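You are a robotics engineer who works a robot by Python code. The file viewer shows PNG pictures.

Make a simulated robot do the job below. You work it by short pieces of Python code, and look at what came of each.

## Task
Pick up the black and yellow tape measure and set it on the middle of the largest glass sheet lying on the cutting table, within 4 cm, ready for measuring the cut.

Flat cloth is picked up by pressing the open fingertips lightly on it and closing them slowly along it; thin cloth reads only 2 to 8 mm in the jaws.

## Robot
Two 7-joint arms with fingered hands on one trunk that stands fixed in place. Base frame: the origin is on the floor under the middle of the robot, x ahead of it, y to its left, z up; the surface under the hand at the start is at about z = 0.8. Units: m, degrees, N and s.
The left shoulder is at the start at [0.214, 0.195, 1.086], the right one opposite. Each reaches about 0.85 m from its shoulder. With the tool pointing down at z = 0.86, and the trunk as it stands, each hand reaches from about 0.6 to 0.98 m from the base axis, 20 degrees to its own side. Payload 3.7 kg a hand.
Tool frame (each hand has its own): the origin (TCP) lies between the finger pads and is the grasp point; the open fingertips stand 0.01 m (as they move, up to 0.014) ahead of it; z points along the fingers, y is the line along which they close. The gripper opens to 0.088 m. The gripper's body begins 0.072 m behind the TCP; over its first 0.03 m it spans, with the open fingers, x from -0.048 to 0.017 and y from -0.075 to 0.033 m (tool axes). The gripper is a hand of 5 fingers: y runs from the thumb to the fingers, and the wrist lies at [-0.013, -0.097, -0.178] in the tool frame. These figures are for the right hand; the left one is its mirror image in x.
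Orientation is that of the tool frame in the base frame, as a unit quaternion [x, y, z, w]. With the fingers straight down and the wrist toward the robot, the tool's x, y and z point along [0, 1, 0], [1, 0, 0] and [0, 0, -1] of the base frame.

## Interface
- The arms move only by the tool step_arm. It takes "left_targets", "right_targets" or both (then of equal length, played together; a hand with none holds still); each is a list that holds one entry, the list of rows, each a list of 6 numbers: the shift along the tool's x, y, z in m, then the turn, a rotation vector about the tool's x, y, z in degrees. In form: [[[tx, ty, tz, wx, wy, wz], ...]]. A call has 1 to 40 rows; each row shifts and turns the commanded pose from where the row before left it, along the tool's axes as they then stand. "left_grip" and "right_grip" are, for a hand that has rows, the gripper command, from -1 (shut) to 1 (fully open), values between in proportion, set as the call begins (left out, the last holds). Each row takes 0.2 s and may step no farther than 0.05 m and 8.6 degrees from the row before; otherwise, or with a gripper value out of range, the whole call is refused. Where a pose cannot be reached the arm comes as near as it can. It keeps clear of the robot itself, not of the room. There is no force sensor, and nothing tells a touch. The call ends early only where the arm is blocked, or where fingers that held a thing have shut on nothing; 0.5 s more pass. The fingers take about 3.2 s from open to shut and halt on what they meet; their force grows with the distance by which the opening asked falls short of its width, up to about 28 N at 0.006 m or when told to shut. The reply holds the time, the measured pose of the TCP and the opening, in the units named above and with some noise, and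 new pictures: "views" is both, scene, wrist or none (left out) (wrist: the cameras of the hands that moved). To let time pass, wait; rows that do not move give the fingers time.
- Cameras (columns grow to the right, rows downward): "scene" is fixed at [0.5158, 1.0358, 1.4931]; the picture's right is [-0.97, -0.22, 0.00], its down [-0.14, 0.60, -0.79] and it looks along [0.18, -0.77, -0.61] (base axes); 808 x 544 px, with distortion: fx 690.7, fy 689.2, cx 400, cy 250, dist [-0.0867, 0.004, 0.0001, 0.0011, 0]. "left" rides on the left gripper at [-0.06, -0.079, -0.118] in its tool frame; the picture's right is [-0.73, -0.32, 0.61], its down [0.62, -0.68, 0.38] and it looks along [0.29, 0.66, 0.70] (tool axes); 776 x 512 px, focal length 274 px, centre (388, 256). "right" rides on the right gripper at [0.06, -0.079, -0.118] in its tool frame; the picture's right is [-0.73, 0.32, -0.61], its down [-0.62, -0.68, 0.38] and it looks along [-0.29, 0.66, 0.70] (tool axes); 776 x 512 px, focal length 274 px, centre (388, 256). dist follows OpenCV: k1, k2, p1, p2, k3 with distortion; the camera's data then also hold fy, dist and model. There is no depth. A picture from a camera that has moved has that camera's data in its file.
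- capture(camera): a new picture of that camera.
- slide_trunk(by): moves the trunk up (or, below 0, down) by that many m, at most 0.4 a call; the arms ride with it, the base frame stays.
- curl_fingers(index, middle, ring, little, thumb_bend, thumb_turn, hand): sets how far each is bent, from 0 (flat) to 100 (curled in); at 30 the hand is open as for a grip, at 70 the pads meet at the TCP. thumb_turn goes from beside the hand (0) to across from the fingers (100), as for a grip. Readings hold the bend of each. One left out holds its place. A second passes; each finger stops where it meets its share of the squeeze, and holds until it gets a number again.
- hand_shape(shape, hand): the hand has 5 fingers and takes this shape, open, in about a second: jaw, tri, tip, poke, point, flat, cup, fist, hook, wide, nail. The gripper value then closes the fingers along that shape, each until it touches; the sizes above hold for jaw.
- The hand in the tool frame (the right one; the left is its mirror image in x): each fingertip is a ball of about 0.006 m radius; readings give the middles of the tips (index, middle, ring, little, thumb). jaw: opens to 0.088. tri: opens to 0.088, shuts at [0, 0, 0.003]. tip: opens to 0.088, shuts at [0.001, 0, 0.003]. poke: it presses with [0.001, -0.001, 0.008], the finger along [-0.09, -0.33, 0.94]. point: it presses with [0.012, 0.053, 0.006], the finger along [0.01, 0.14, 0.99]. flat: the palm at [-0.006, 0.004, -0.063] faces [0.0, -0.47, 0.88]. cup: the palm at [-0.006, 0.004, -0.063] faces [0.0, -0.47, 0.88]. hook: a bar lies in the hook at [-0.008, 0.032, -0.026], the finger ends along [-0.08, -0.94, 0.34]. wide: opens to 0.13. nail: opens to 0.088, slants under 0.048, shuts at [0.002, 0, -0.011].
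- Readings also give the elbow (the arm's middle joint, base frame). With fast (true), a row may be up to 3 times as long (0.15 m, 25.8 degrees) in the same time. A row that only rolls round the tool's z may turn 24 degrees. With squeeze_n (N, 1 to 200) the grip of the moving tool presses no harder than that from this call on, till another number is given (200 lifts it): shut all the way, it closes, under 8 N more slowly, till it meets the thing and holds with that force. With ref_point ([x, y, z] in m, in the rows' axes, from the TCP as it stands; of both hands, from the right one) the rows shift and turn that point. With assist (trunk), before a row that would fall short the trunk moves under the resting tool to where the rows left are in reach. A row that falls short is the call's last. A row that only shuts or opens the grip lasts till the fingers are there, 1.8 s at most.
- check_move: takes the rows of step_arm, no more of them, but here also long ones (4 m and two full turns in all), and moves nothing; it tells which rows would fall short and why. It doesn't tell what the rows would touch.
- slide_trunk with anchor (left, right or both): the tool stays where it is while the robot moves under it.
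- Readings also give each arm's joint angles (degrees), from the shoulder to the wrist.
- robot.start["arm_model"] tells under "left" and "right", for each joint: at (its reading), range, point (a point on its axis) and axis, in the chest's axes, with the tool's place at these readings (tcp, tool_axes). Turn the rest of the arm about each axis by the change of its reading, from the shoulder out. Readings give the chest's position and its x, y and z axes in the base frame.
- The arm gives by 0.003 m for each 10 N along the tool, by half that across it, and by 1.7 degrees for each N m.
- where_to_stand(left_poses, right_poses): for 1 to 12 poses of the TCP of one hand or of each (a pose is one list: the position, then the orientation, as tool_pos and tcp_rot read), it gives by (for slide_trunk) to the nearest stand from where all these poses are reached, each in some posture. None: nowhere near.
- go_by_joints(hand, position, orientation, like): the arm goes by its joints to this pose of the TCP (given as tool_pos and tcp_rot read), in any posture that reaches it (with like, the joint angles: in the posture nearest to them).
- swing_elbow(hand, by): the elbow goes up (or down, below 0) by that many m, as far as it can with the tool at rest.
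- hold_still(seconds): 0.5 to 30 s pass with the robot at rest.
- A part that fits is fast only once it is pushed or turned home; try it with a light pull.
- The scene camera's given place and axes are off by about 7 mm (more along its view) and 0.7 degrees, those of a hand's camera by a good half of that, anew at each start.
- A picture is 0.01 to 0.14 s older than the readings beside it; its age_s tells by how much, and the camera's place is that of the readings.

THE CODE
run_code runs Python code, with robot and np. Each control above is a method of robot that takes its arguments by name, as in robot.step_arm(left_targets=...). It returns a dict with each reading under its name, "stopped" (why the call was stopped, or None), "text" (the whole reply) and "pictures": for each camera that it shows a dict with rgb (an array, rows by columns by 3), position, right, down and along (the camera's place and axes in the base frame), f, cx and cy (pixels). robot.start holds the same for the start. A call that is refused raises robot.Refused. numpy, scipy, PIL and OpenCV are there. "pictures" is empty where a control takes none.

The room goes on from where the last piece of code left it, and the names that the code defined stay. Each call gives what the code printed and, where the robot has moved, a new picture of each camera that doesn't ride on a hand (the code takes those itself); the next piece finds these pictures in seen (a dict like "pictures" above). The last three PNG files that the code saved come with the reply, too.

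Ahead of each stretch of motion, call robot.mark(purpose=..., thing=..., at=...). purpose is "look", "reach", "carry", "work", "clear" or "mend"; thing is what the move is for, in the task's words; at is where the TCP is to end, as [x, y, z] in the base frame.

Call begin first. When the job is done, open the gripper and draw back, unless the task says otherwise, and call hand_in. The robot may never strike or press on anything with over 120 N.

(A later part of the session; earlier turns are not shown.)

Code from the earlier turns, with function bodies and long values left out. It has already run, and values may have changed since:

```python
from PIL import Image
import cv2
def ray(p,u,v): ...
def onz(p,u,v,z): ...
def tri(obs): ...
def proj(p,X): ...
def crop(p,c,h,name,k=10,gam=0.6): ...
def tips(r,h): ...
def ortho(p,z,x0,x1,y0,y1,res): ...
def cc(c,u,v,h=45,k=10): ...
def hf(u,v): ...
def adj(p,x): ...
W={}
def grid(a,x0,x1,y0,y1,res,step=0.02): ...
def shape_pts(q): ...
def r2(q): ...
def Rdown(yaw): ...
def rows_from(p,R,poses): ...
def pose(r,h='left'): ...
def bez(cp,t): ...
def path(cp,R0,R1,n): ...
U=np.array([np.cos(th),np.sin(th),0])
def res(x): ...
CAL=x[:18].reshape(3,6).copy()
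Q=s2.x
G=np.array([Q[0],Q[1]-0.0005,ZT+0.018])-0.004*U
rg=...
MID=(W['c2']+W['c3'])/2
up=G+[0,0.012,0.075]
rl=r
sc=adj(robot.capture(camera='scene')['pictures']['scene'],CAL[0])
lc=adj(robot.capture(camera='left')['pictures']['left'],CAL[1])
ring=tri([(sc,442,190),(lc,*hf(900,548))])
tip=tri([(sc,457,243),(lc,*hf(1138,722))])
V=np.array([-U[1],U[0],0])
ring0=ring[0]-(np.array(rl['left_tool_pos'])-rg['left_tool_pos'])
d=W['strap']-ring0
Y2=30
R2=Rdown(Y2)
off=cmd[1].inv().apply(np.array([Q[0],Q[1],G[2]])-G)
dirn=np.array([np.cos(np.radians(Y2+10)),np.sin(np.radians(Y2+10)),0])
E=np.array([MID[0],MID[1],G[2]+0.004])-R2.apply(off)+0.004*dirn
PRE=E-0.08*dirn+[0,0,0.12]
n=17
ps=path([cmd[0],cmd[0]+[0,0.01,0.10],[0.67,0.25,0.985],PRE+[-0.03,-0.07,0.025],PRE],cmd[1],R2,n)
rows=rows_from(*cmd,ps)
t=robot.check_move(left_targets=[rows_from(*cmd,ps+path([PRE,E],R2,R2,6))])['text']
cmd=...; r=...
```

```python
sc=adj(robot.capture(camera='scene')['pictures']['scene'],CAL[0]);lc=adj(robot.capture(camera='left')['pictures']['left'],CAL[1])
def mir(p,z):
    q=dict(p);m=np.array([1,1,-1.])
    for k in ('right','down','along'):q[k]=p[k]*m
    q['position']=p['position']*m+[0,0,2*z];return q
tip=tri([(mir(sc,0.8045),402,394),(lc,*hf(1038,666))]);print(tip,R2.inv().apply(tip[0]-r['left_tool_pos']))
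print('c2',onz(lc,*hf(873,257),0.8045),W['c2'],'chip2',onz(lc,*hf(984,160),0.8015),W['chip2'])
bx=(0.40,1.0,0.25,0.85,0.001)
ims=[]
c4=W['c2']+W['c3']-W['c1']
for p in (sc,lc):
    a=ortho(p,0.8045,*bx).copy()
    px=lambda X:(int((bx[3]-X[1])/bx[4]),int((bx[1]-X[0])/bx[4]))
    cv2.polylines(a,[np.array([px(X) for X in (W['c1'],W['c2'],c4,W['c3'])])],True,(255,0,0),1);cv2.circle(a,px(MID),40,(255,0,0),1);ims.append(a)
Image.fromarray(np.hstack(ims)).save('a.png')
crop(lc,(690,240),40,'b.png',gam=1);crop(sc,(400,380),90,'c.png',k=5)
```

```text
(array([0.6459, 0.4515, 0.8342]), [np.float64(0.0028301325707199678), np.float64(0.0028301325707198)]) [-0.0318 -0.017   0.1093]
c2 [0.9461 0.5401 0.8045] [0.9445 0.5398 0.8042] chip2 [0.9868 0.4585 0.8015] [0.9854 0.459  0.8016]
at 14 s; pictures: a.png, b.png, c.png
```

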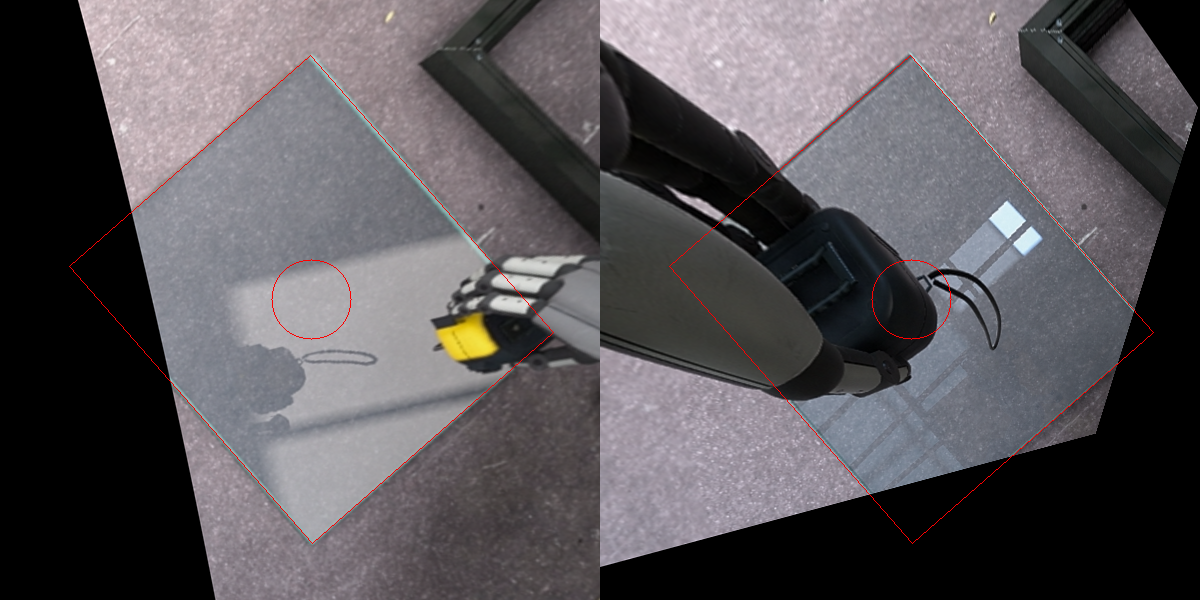

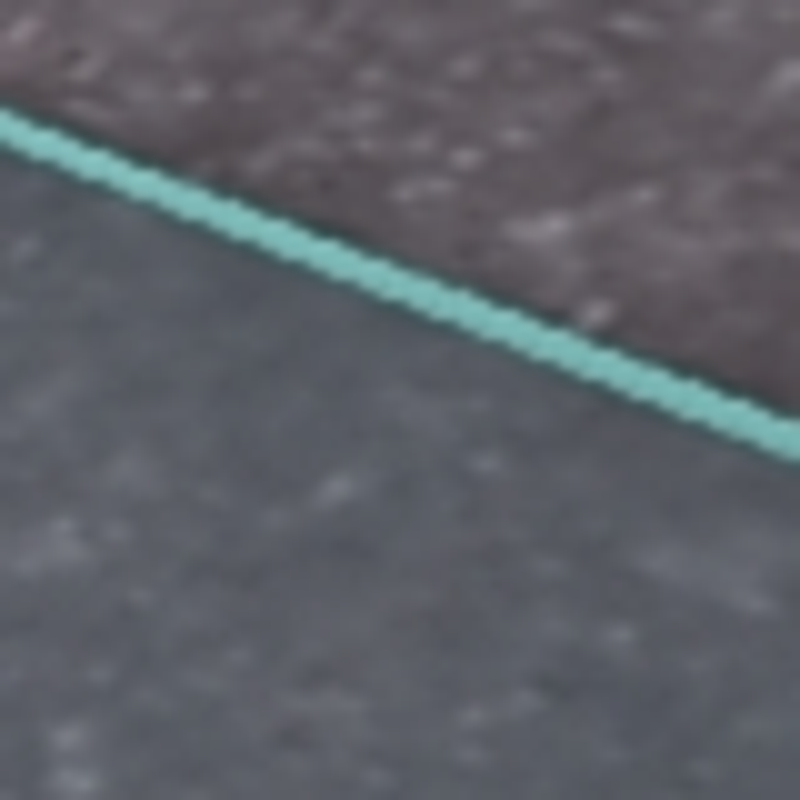

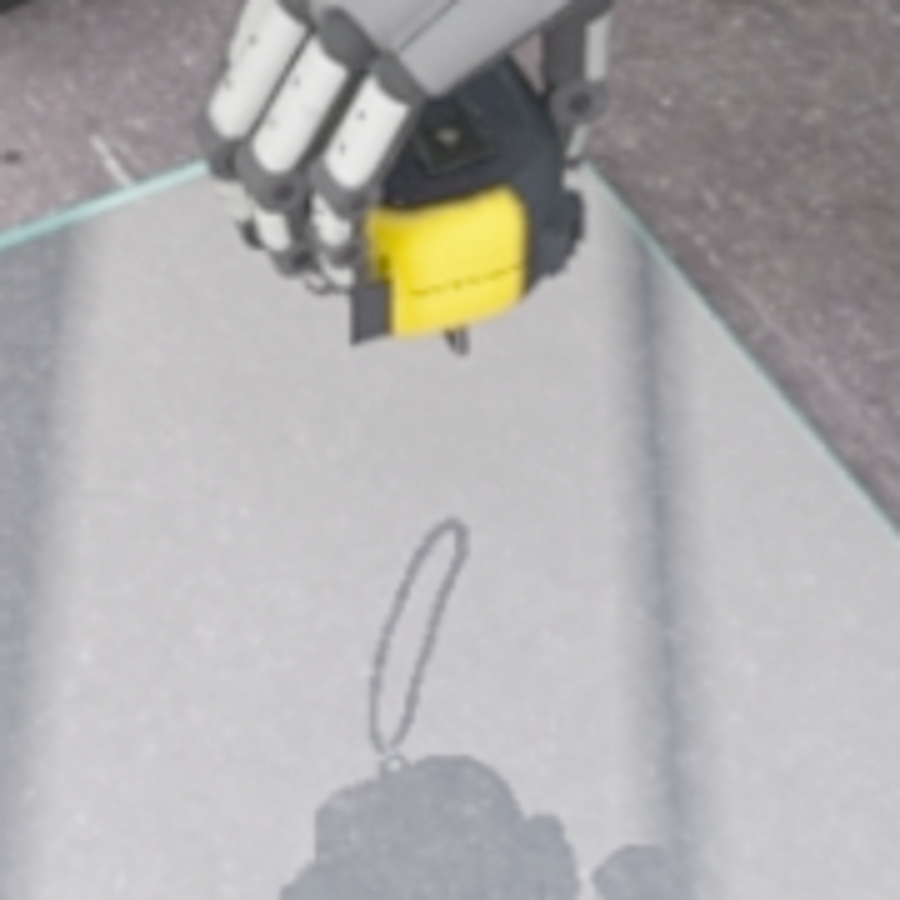

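```python
E[2]=0.8220
E1=E+[0,0,0.012]
cp=[cmd[0],cmd[0]+0.012*dirn+[0,0,-0.035],E1+[0,0,0.055],E1]
ps=[(bez(cp,t),R2) for t in (0.08,0.2,0.34,0.48,0.62,0.74,0.85,0.94,1)]+[(E+[0,0,h],R2) for h in (0.0065,0.003,0.001,0)]
r=robot.step_arm(left_targets=[rows_from(*cmd,ps)],views='both');cmd=ps[-1];print(r['text'])
Image.fromarray(cv2.resize((255*(r['pictures']['left']['rgb']/255.)**0.8).astype(np.uint8),None,fx=2,fy=2,interpolation=cv2.INTER_CUBIC)).save('a.png')
crop(r['pictures']['scene'],(355,425),60,'b.png',k=8)
```

```text
time_s: 16.6
left_tool_pos: [0.7066, 0.5391, 0.8222]
left_tcp_rot: [0.501, 0.865, 0.002, -0.003]
left_gripper_width: 0.0459
left_shape: jaw
left_bend: [47.0, 48.0, 49.0, 52.0, 52.0, 99.0]
left_fingertips: [[-0.0055, 0.0313, 0.0027], [0.0088, 0.0306, 0.0041], [0.023, 0.0284, -0.0008], [0.0358, 0.0282, -0.0114], [-0.0016, -0.0321, 0.0033]]
left_joint angles: [-37.6, 105.6, 51.2, 85.0, 64.7, -43.7, 55.9]
left_elbow: [0.3258, 0.5082, 1.1046]
right_tool_pos: [0.5349, 0.0722, 1.0947]
right_tcp_rot: [0.707, 0.708, 0.001, 0.0]
right_gripper_width: 0.0878
right_shape: jaw
right_bend: [30.0, 30.0, 30.0, 30.0, 30.0, 97.0]
right_fingertips: [[0.0053, 0.0494, 0.0016], [-0.0084, 0.0499, 0.0032], [-0.0231, 0.0501, -0.0004], [-0.0354, 0.0483, -0.0161], [0.0006, -0.0495, 0.0015]]
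right_joint angles: [143.0, 10.6, -70.7, 116.7, -99.5, 111.6, -78.7]
right_elbow: [0.5223, -0.2295, 1.202]
left joints allow a turn about the tool's z of: [90.0, -120.0]
trunk travel left (down, up): [-0.113, 0.302]
chest position: [0.1972, 0.0006, 1.0978]
chest axes: [[0.8302, 0.0, -0.5575], [0.0, 1.0, 0.0001], [0.5575, 0.0, 0.8302]]
at 17 s; pictures: scene, a.png, b.png
```

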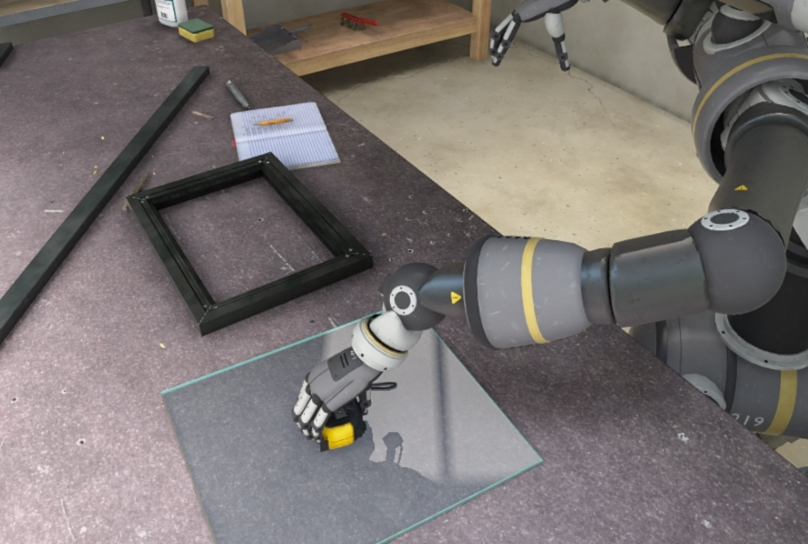

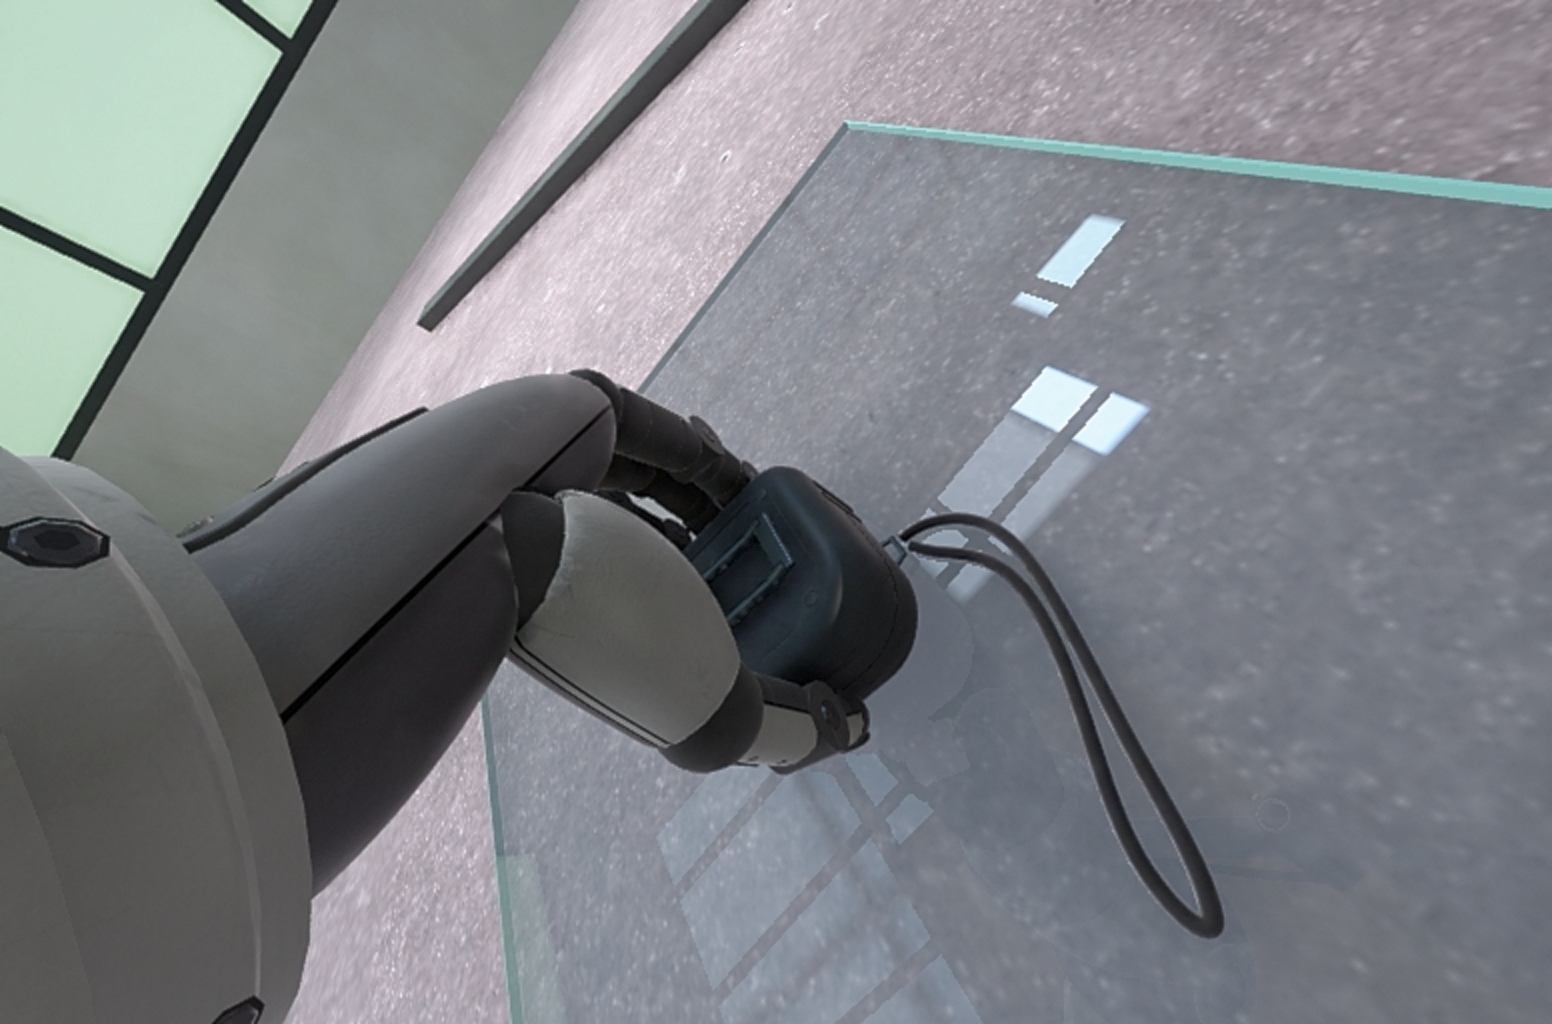

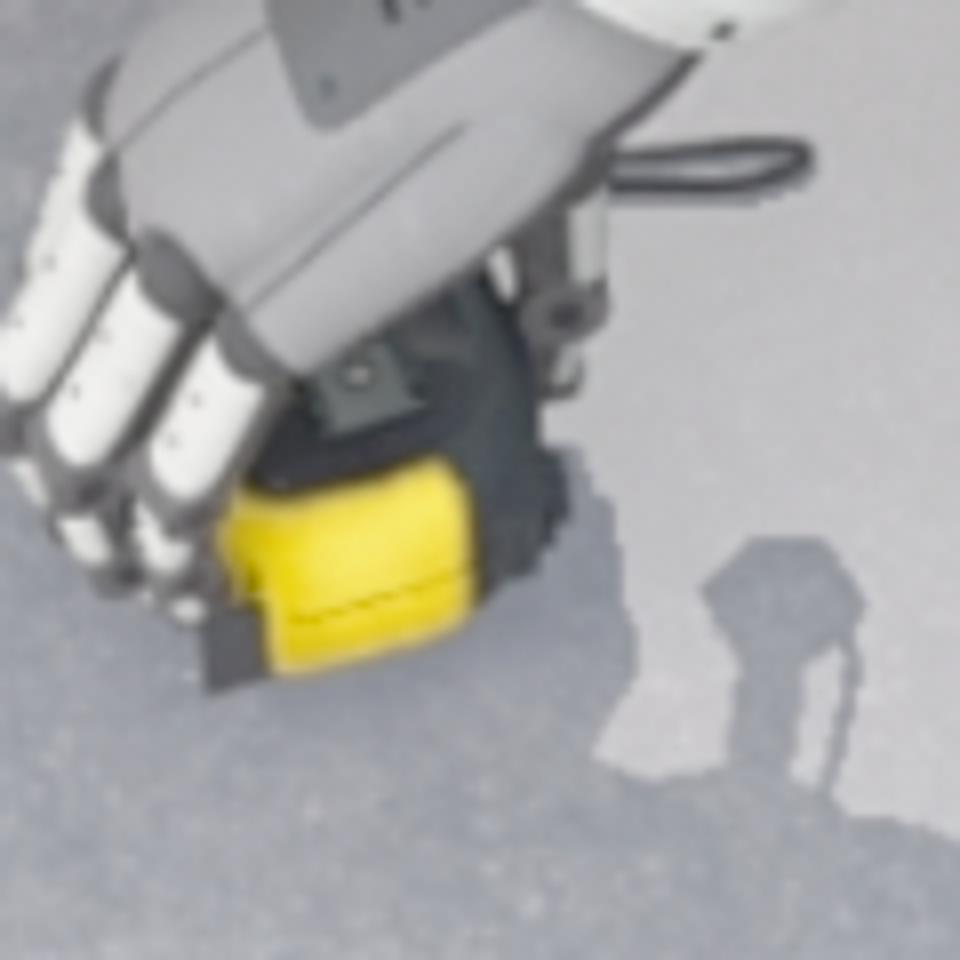

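```python
OUT=E+R2.apply([0,-0.09,-0.17])
robot.mark(purpose='clear',thing='black and yellow tape measure',at=[float(v) for v in OUT])
r=robot.step_arm(left_targets=[[[0]*6]],left_grip=1);print(r['left_gripper_width'],r['left_tool_pos'],r['left_fingertips'])
if r['left_gripper_width']>0.078:
    ps=path([E,E+[0,0,0.09],E+[0,0,0.13],OUT],R2,R2,8)
    r=robot.step_arm(left_targets=[rows_from(*cmd,ps)],views='both');cmd=ps[-1];print(r['text'])
    sc=adj(robot.capture(camera='scene')['pictures']['scene'],CAL[0]);lc=adj(robot.capture(camera='left')['pictures']['left'],CAL[1])
    Image.fromarray(cv2.resize((255*(lc['rgb']/255.)**0.8).astype(np.uint8),None,fx=2,fy=2,interpolation=cv2.INTER_CUBIC)).save('a.png')
    ims=[]
    for p in (sc,lc):
        a=ortho(p,0.823,*bx).copy();cv2.circle(a,px(MID),40,(255,0,0),1);cv2.circle(a,px(MID),2,(255,0,0),-1);ims.append(a)
    for p in (sc,lc):
        a=ortho(p,0.8045,*bx).copy();cv2.polylines(a,[np.array([px(X) for X in (W['c1'],W['c2'],c4,W['c3'])])],True,(255,0,0),1);ims.append(a)
    Image.fromarray(np.vstack([np.hstack(ims[:2]),np.hstack(ims[2:])])).save('b.png')
```

```text
0.0834 [0.7061, 0.5383, 0.8216] [[-0.0049, 0.0507, 0.0016], [0.0091, 0.0491, 0.0039], [0.0237, 0.0501, 0.0012], [0.0365, 0.0465, -0.0158], [-0.0002, -0.05, 0.0012]]
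time_s: 20.2
left_tool_pos: [0.6287, 0.4933, 0.9896]
left_tcp_rot: [0.501, 0.865, 0.002, -0.002]
left_gripper_width: 0.0833
left_shape: jaw
left_bend: [30.0, 30.0, 30.0, 32.0, 33.0, 97.0]
left_fingertips: [[-0.0049, 0.0507, 0.0016], [0.0087, 0.0497, 0.0045], [0.023, 0.0496, 0.0008], [0.0351, 0.0468, -0.0158], [-0.0002, -0.05, 0.0012]]
left_joint angles: [-11.4, 90.8, 59.1, 108.4, 66.9, -78.4, 49.0]
left_elbow: [0.2467, 0.5235, 1.097]
right_tool_pos: [0.5349, 0.0721, 1.0948]
right_tcp_rot: [0.707, 0.708, 0.001, 0.0]
right_gripper_width: 0.0878
right_shape: jaw
right_bend: [30.0, 30.0, 30.0, 30.0, 30.0, 97.0]
right_fingertips: [[0.0053, 0.0494, 0.0016], [-0.0084, 0.0499, 0.0032], [-0.0231, 0.0501, -0.0004], [-0.0354, 0.0483, -0.0161], [0.0006, -0.0495, 0.0015]]
right_joint angles: [143.0, 10.6, -70.7, 116.7, -99.4, 111.6, -78.7]
right_elbow: [0.5223, -0.2295, 1.202]
left joints allow a turn about the tool's z of: [180.0, -160.0]
trunk travel left (down, up): [-0.113, 0.302]
chest position: [0.1972, 0.0014, 1.0972]
chest axes: [[0.8299, 0.0, -0.5579], [0.0, 1.0, 0.0], [0.5579, 0.0, 0.8299]]
at 20 s; pictures: scene, a.png, b.png
```

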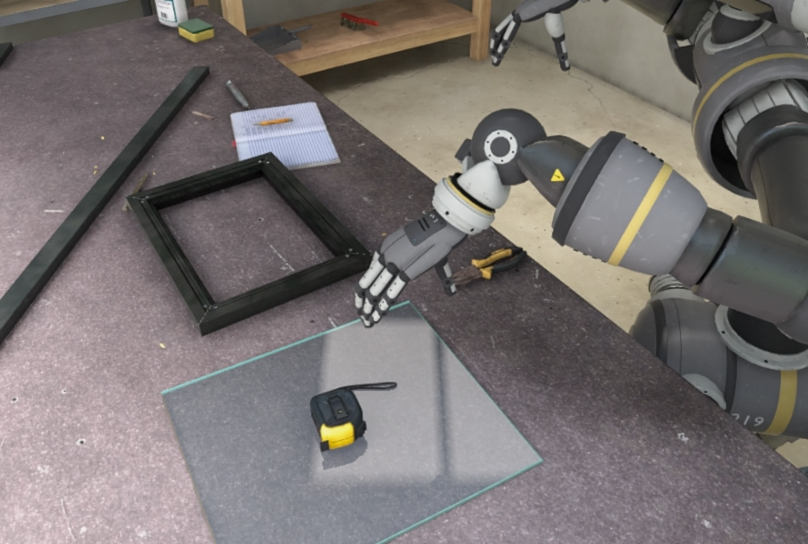

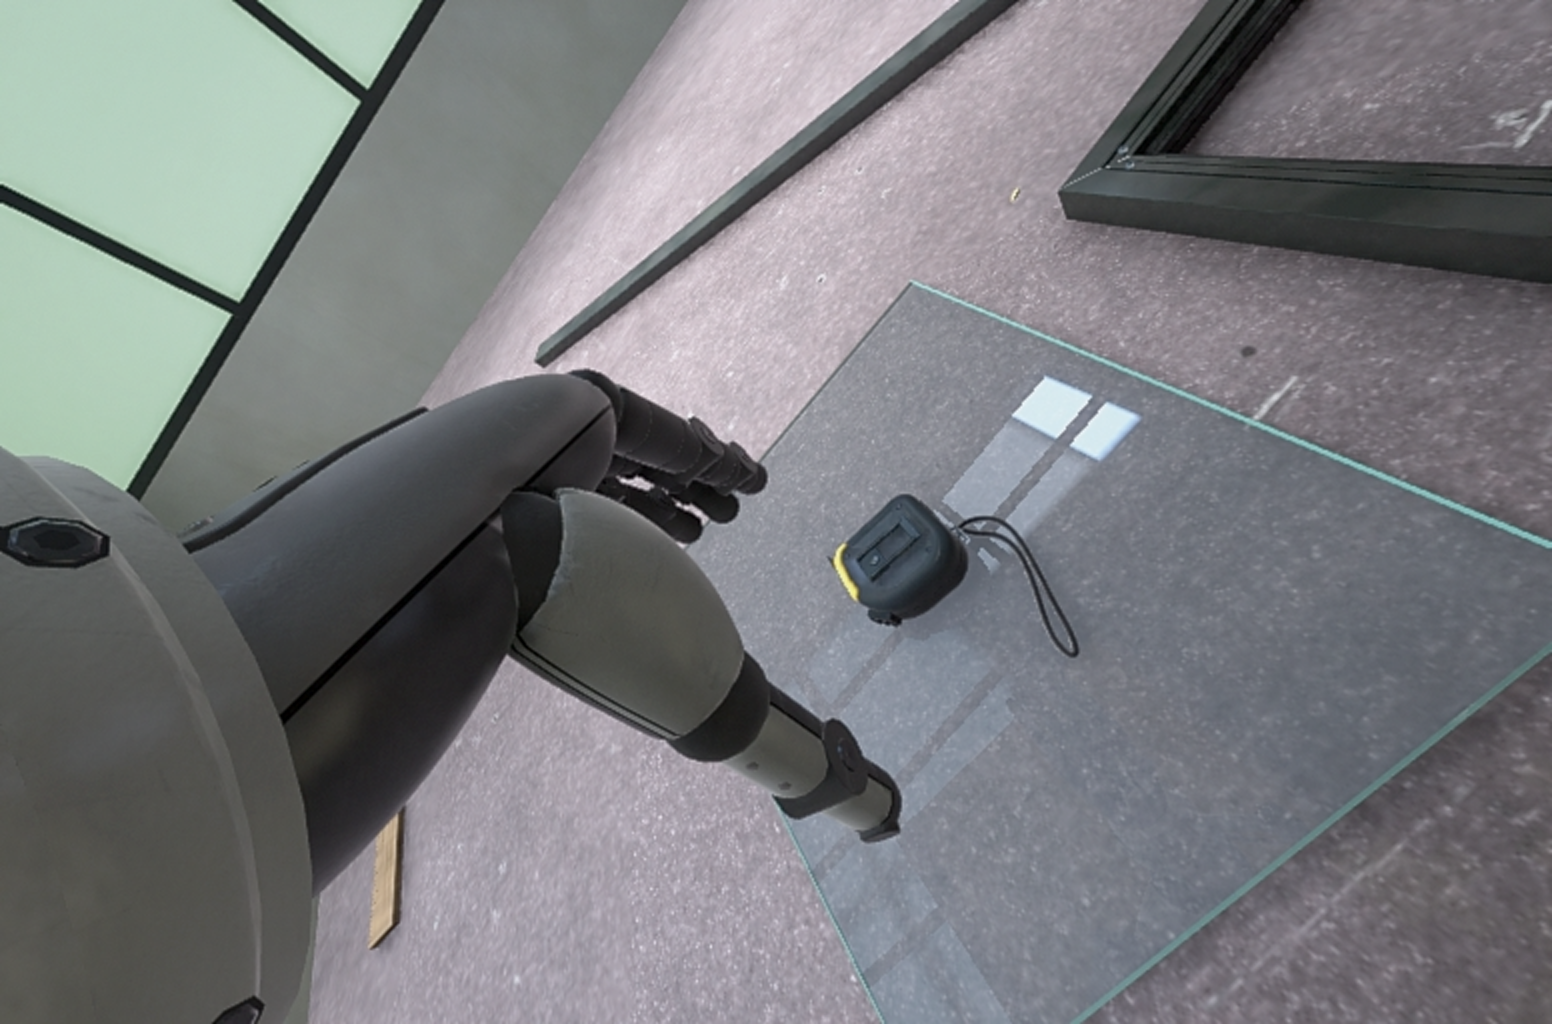

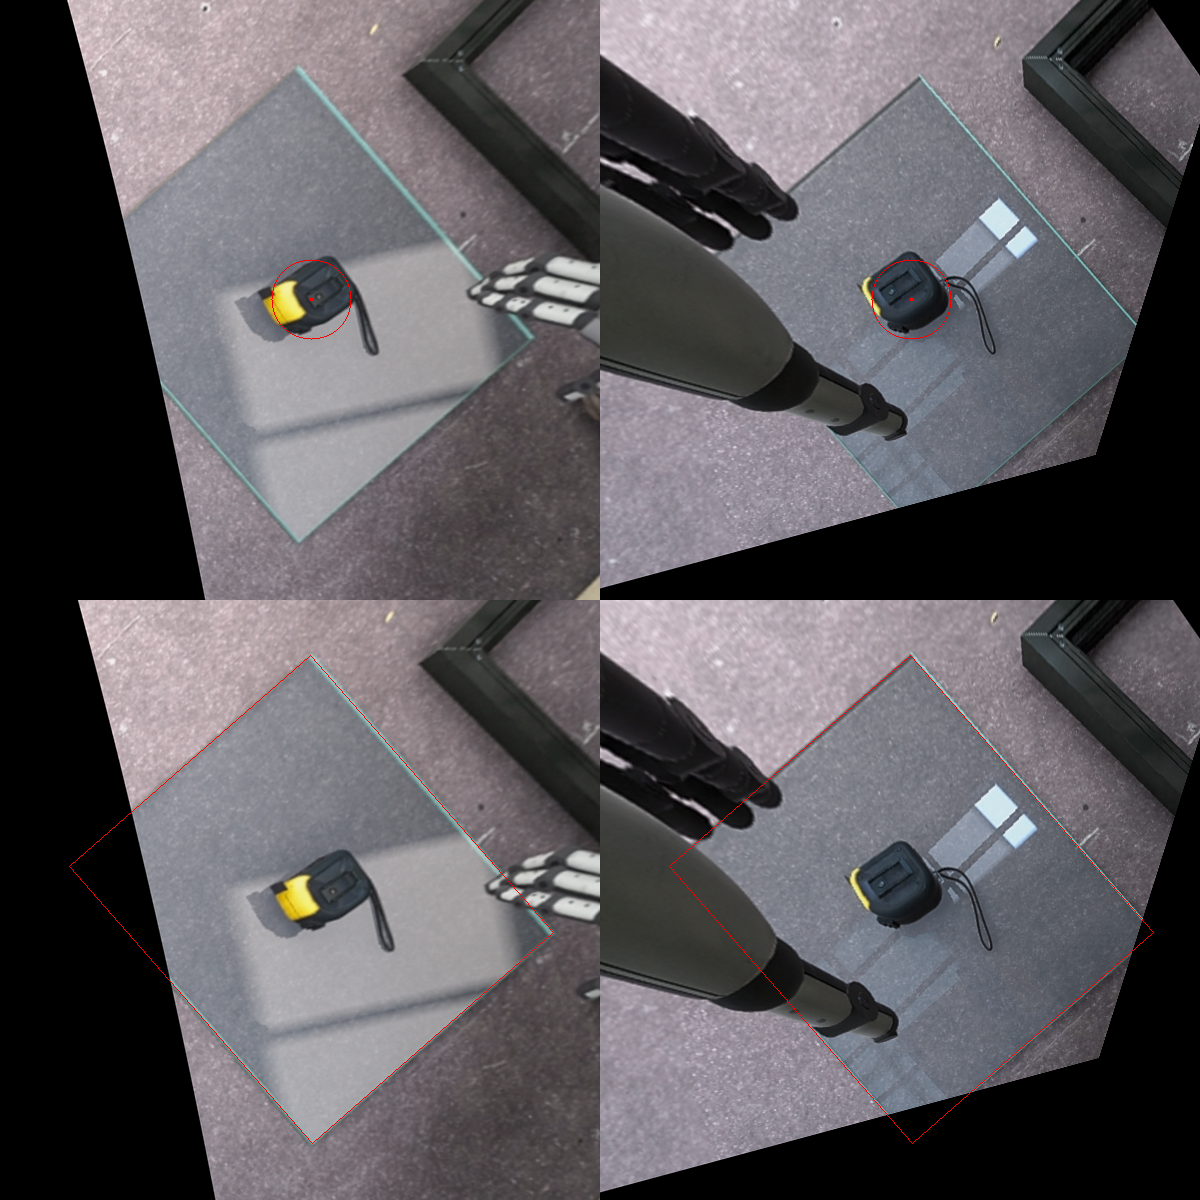

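Request:
hand_in()

```text
Handed in.
```

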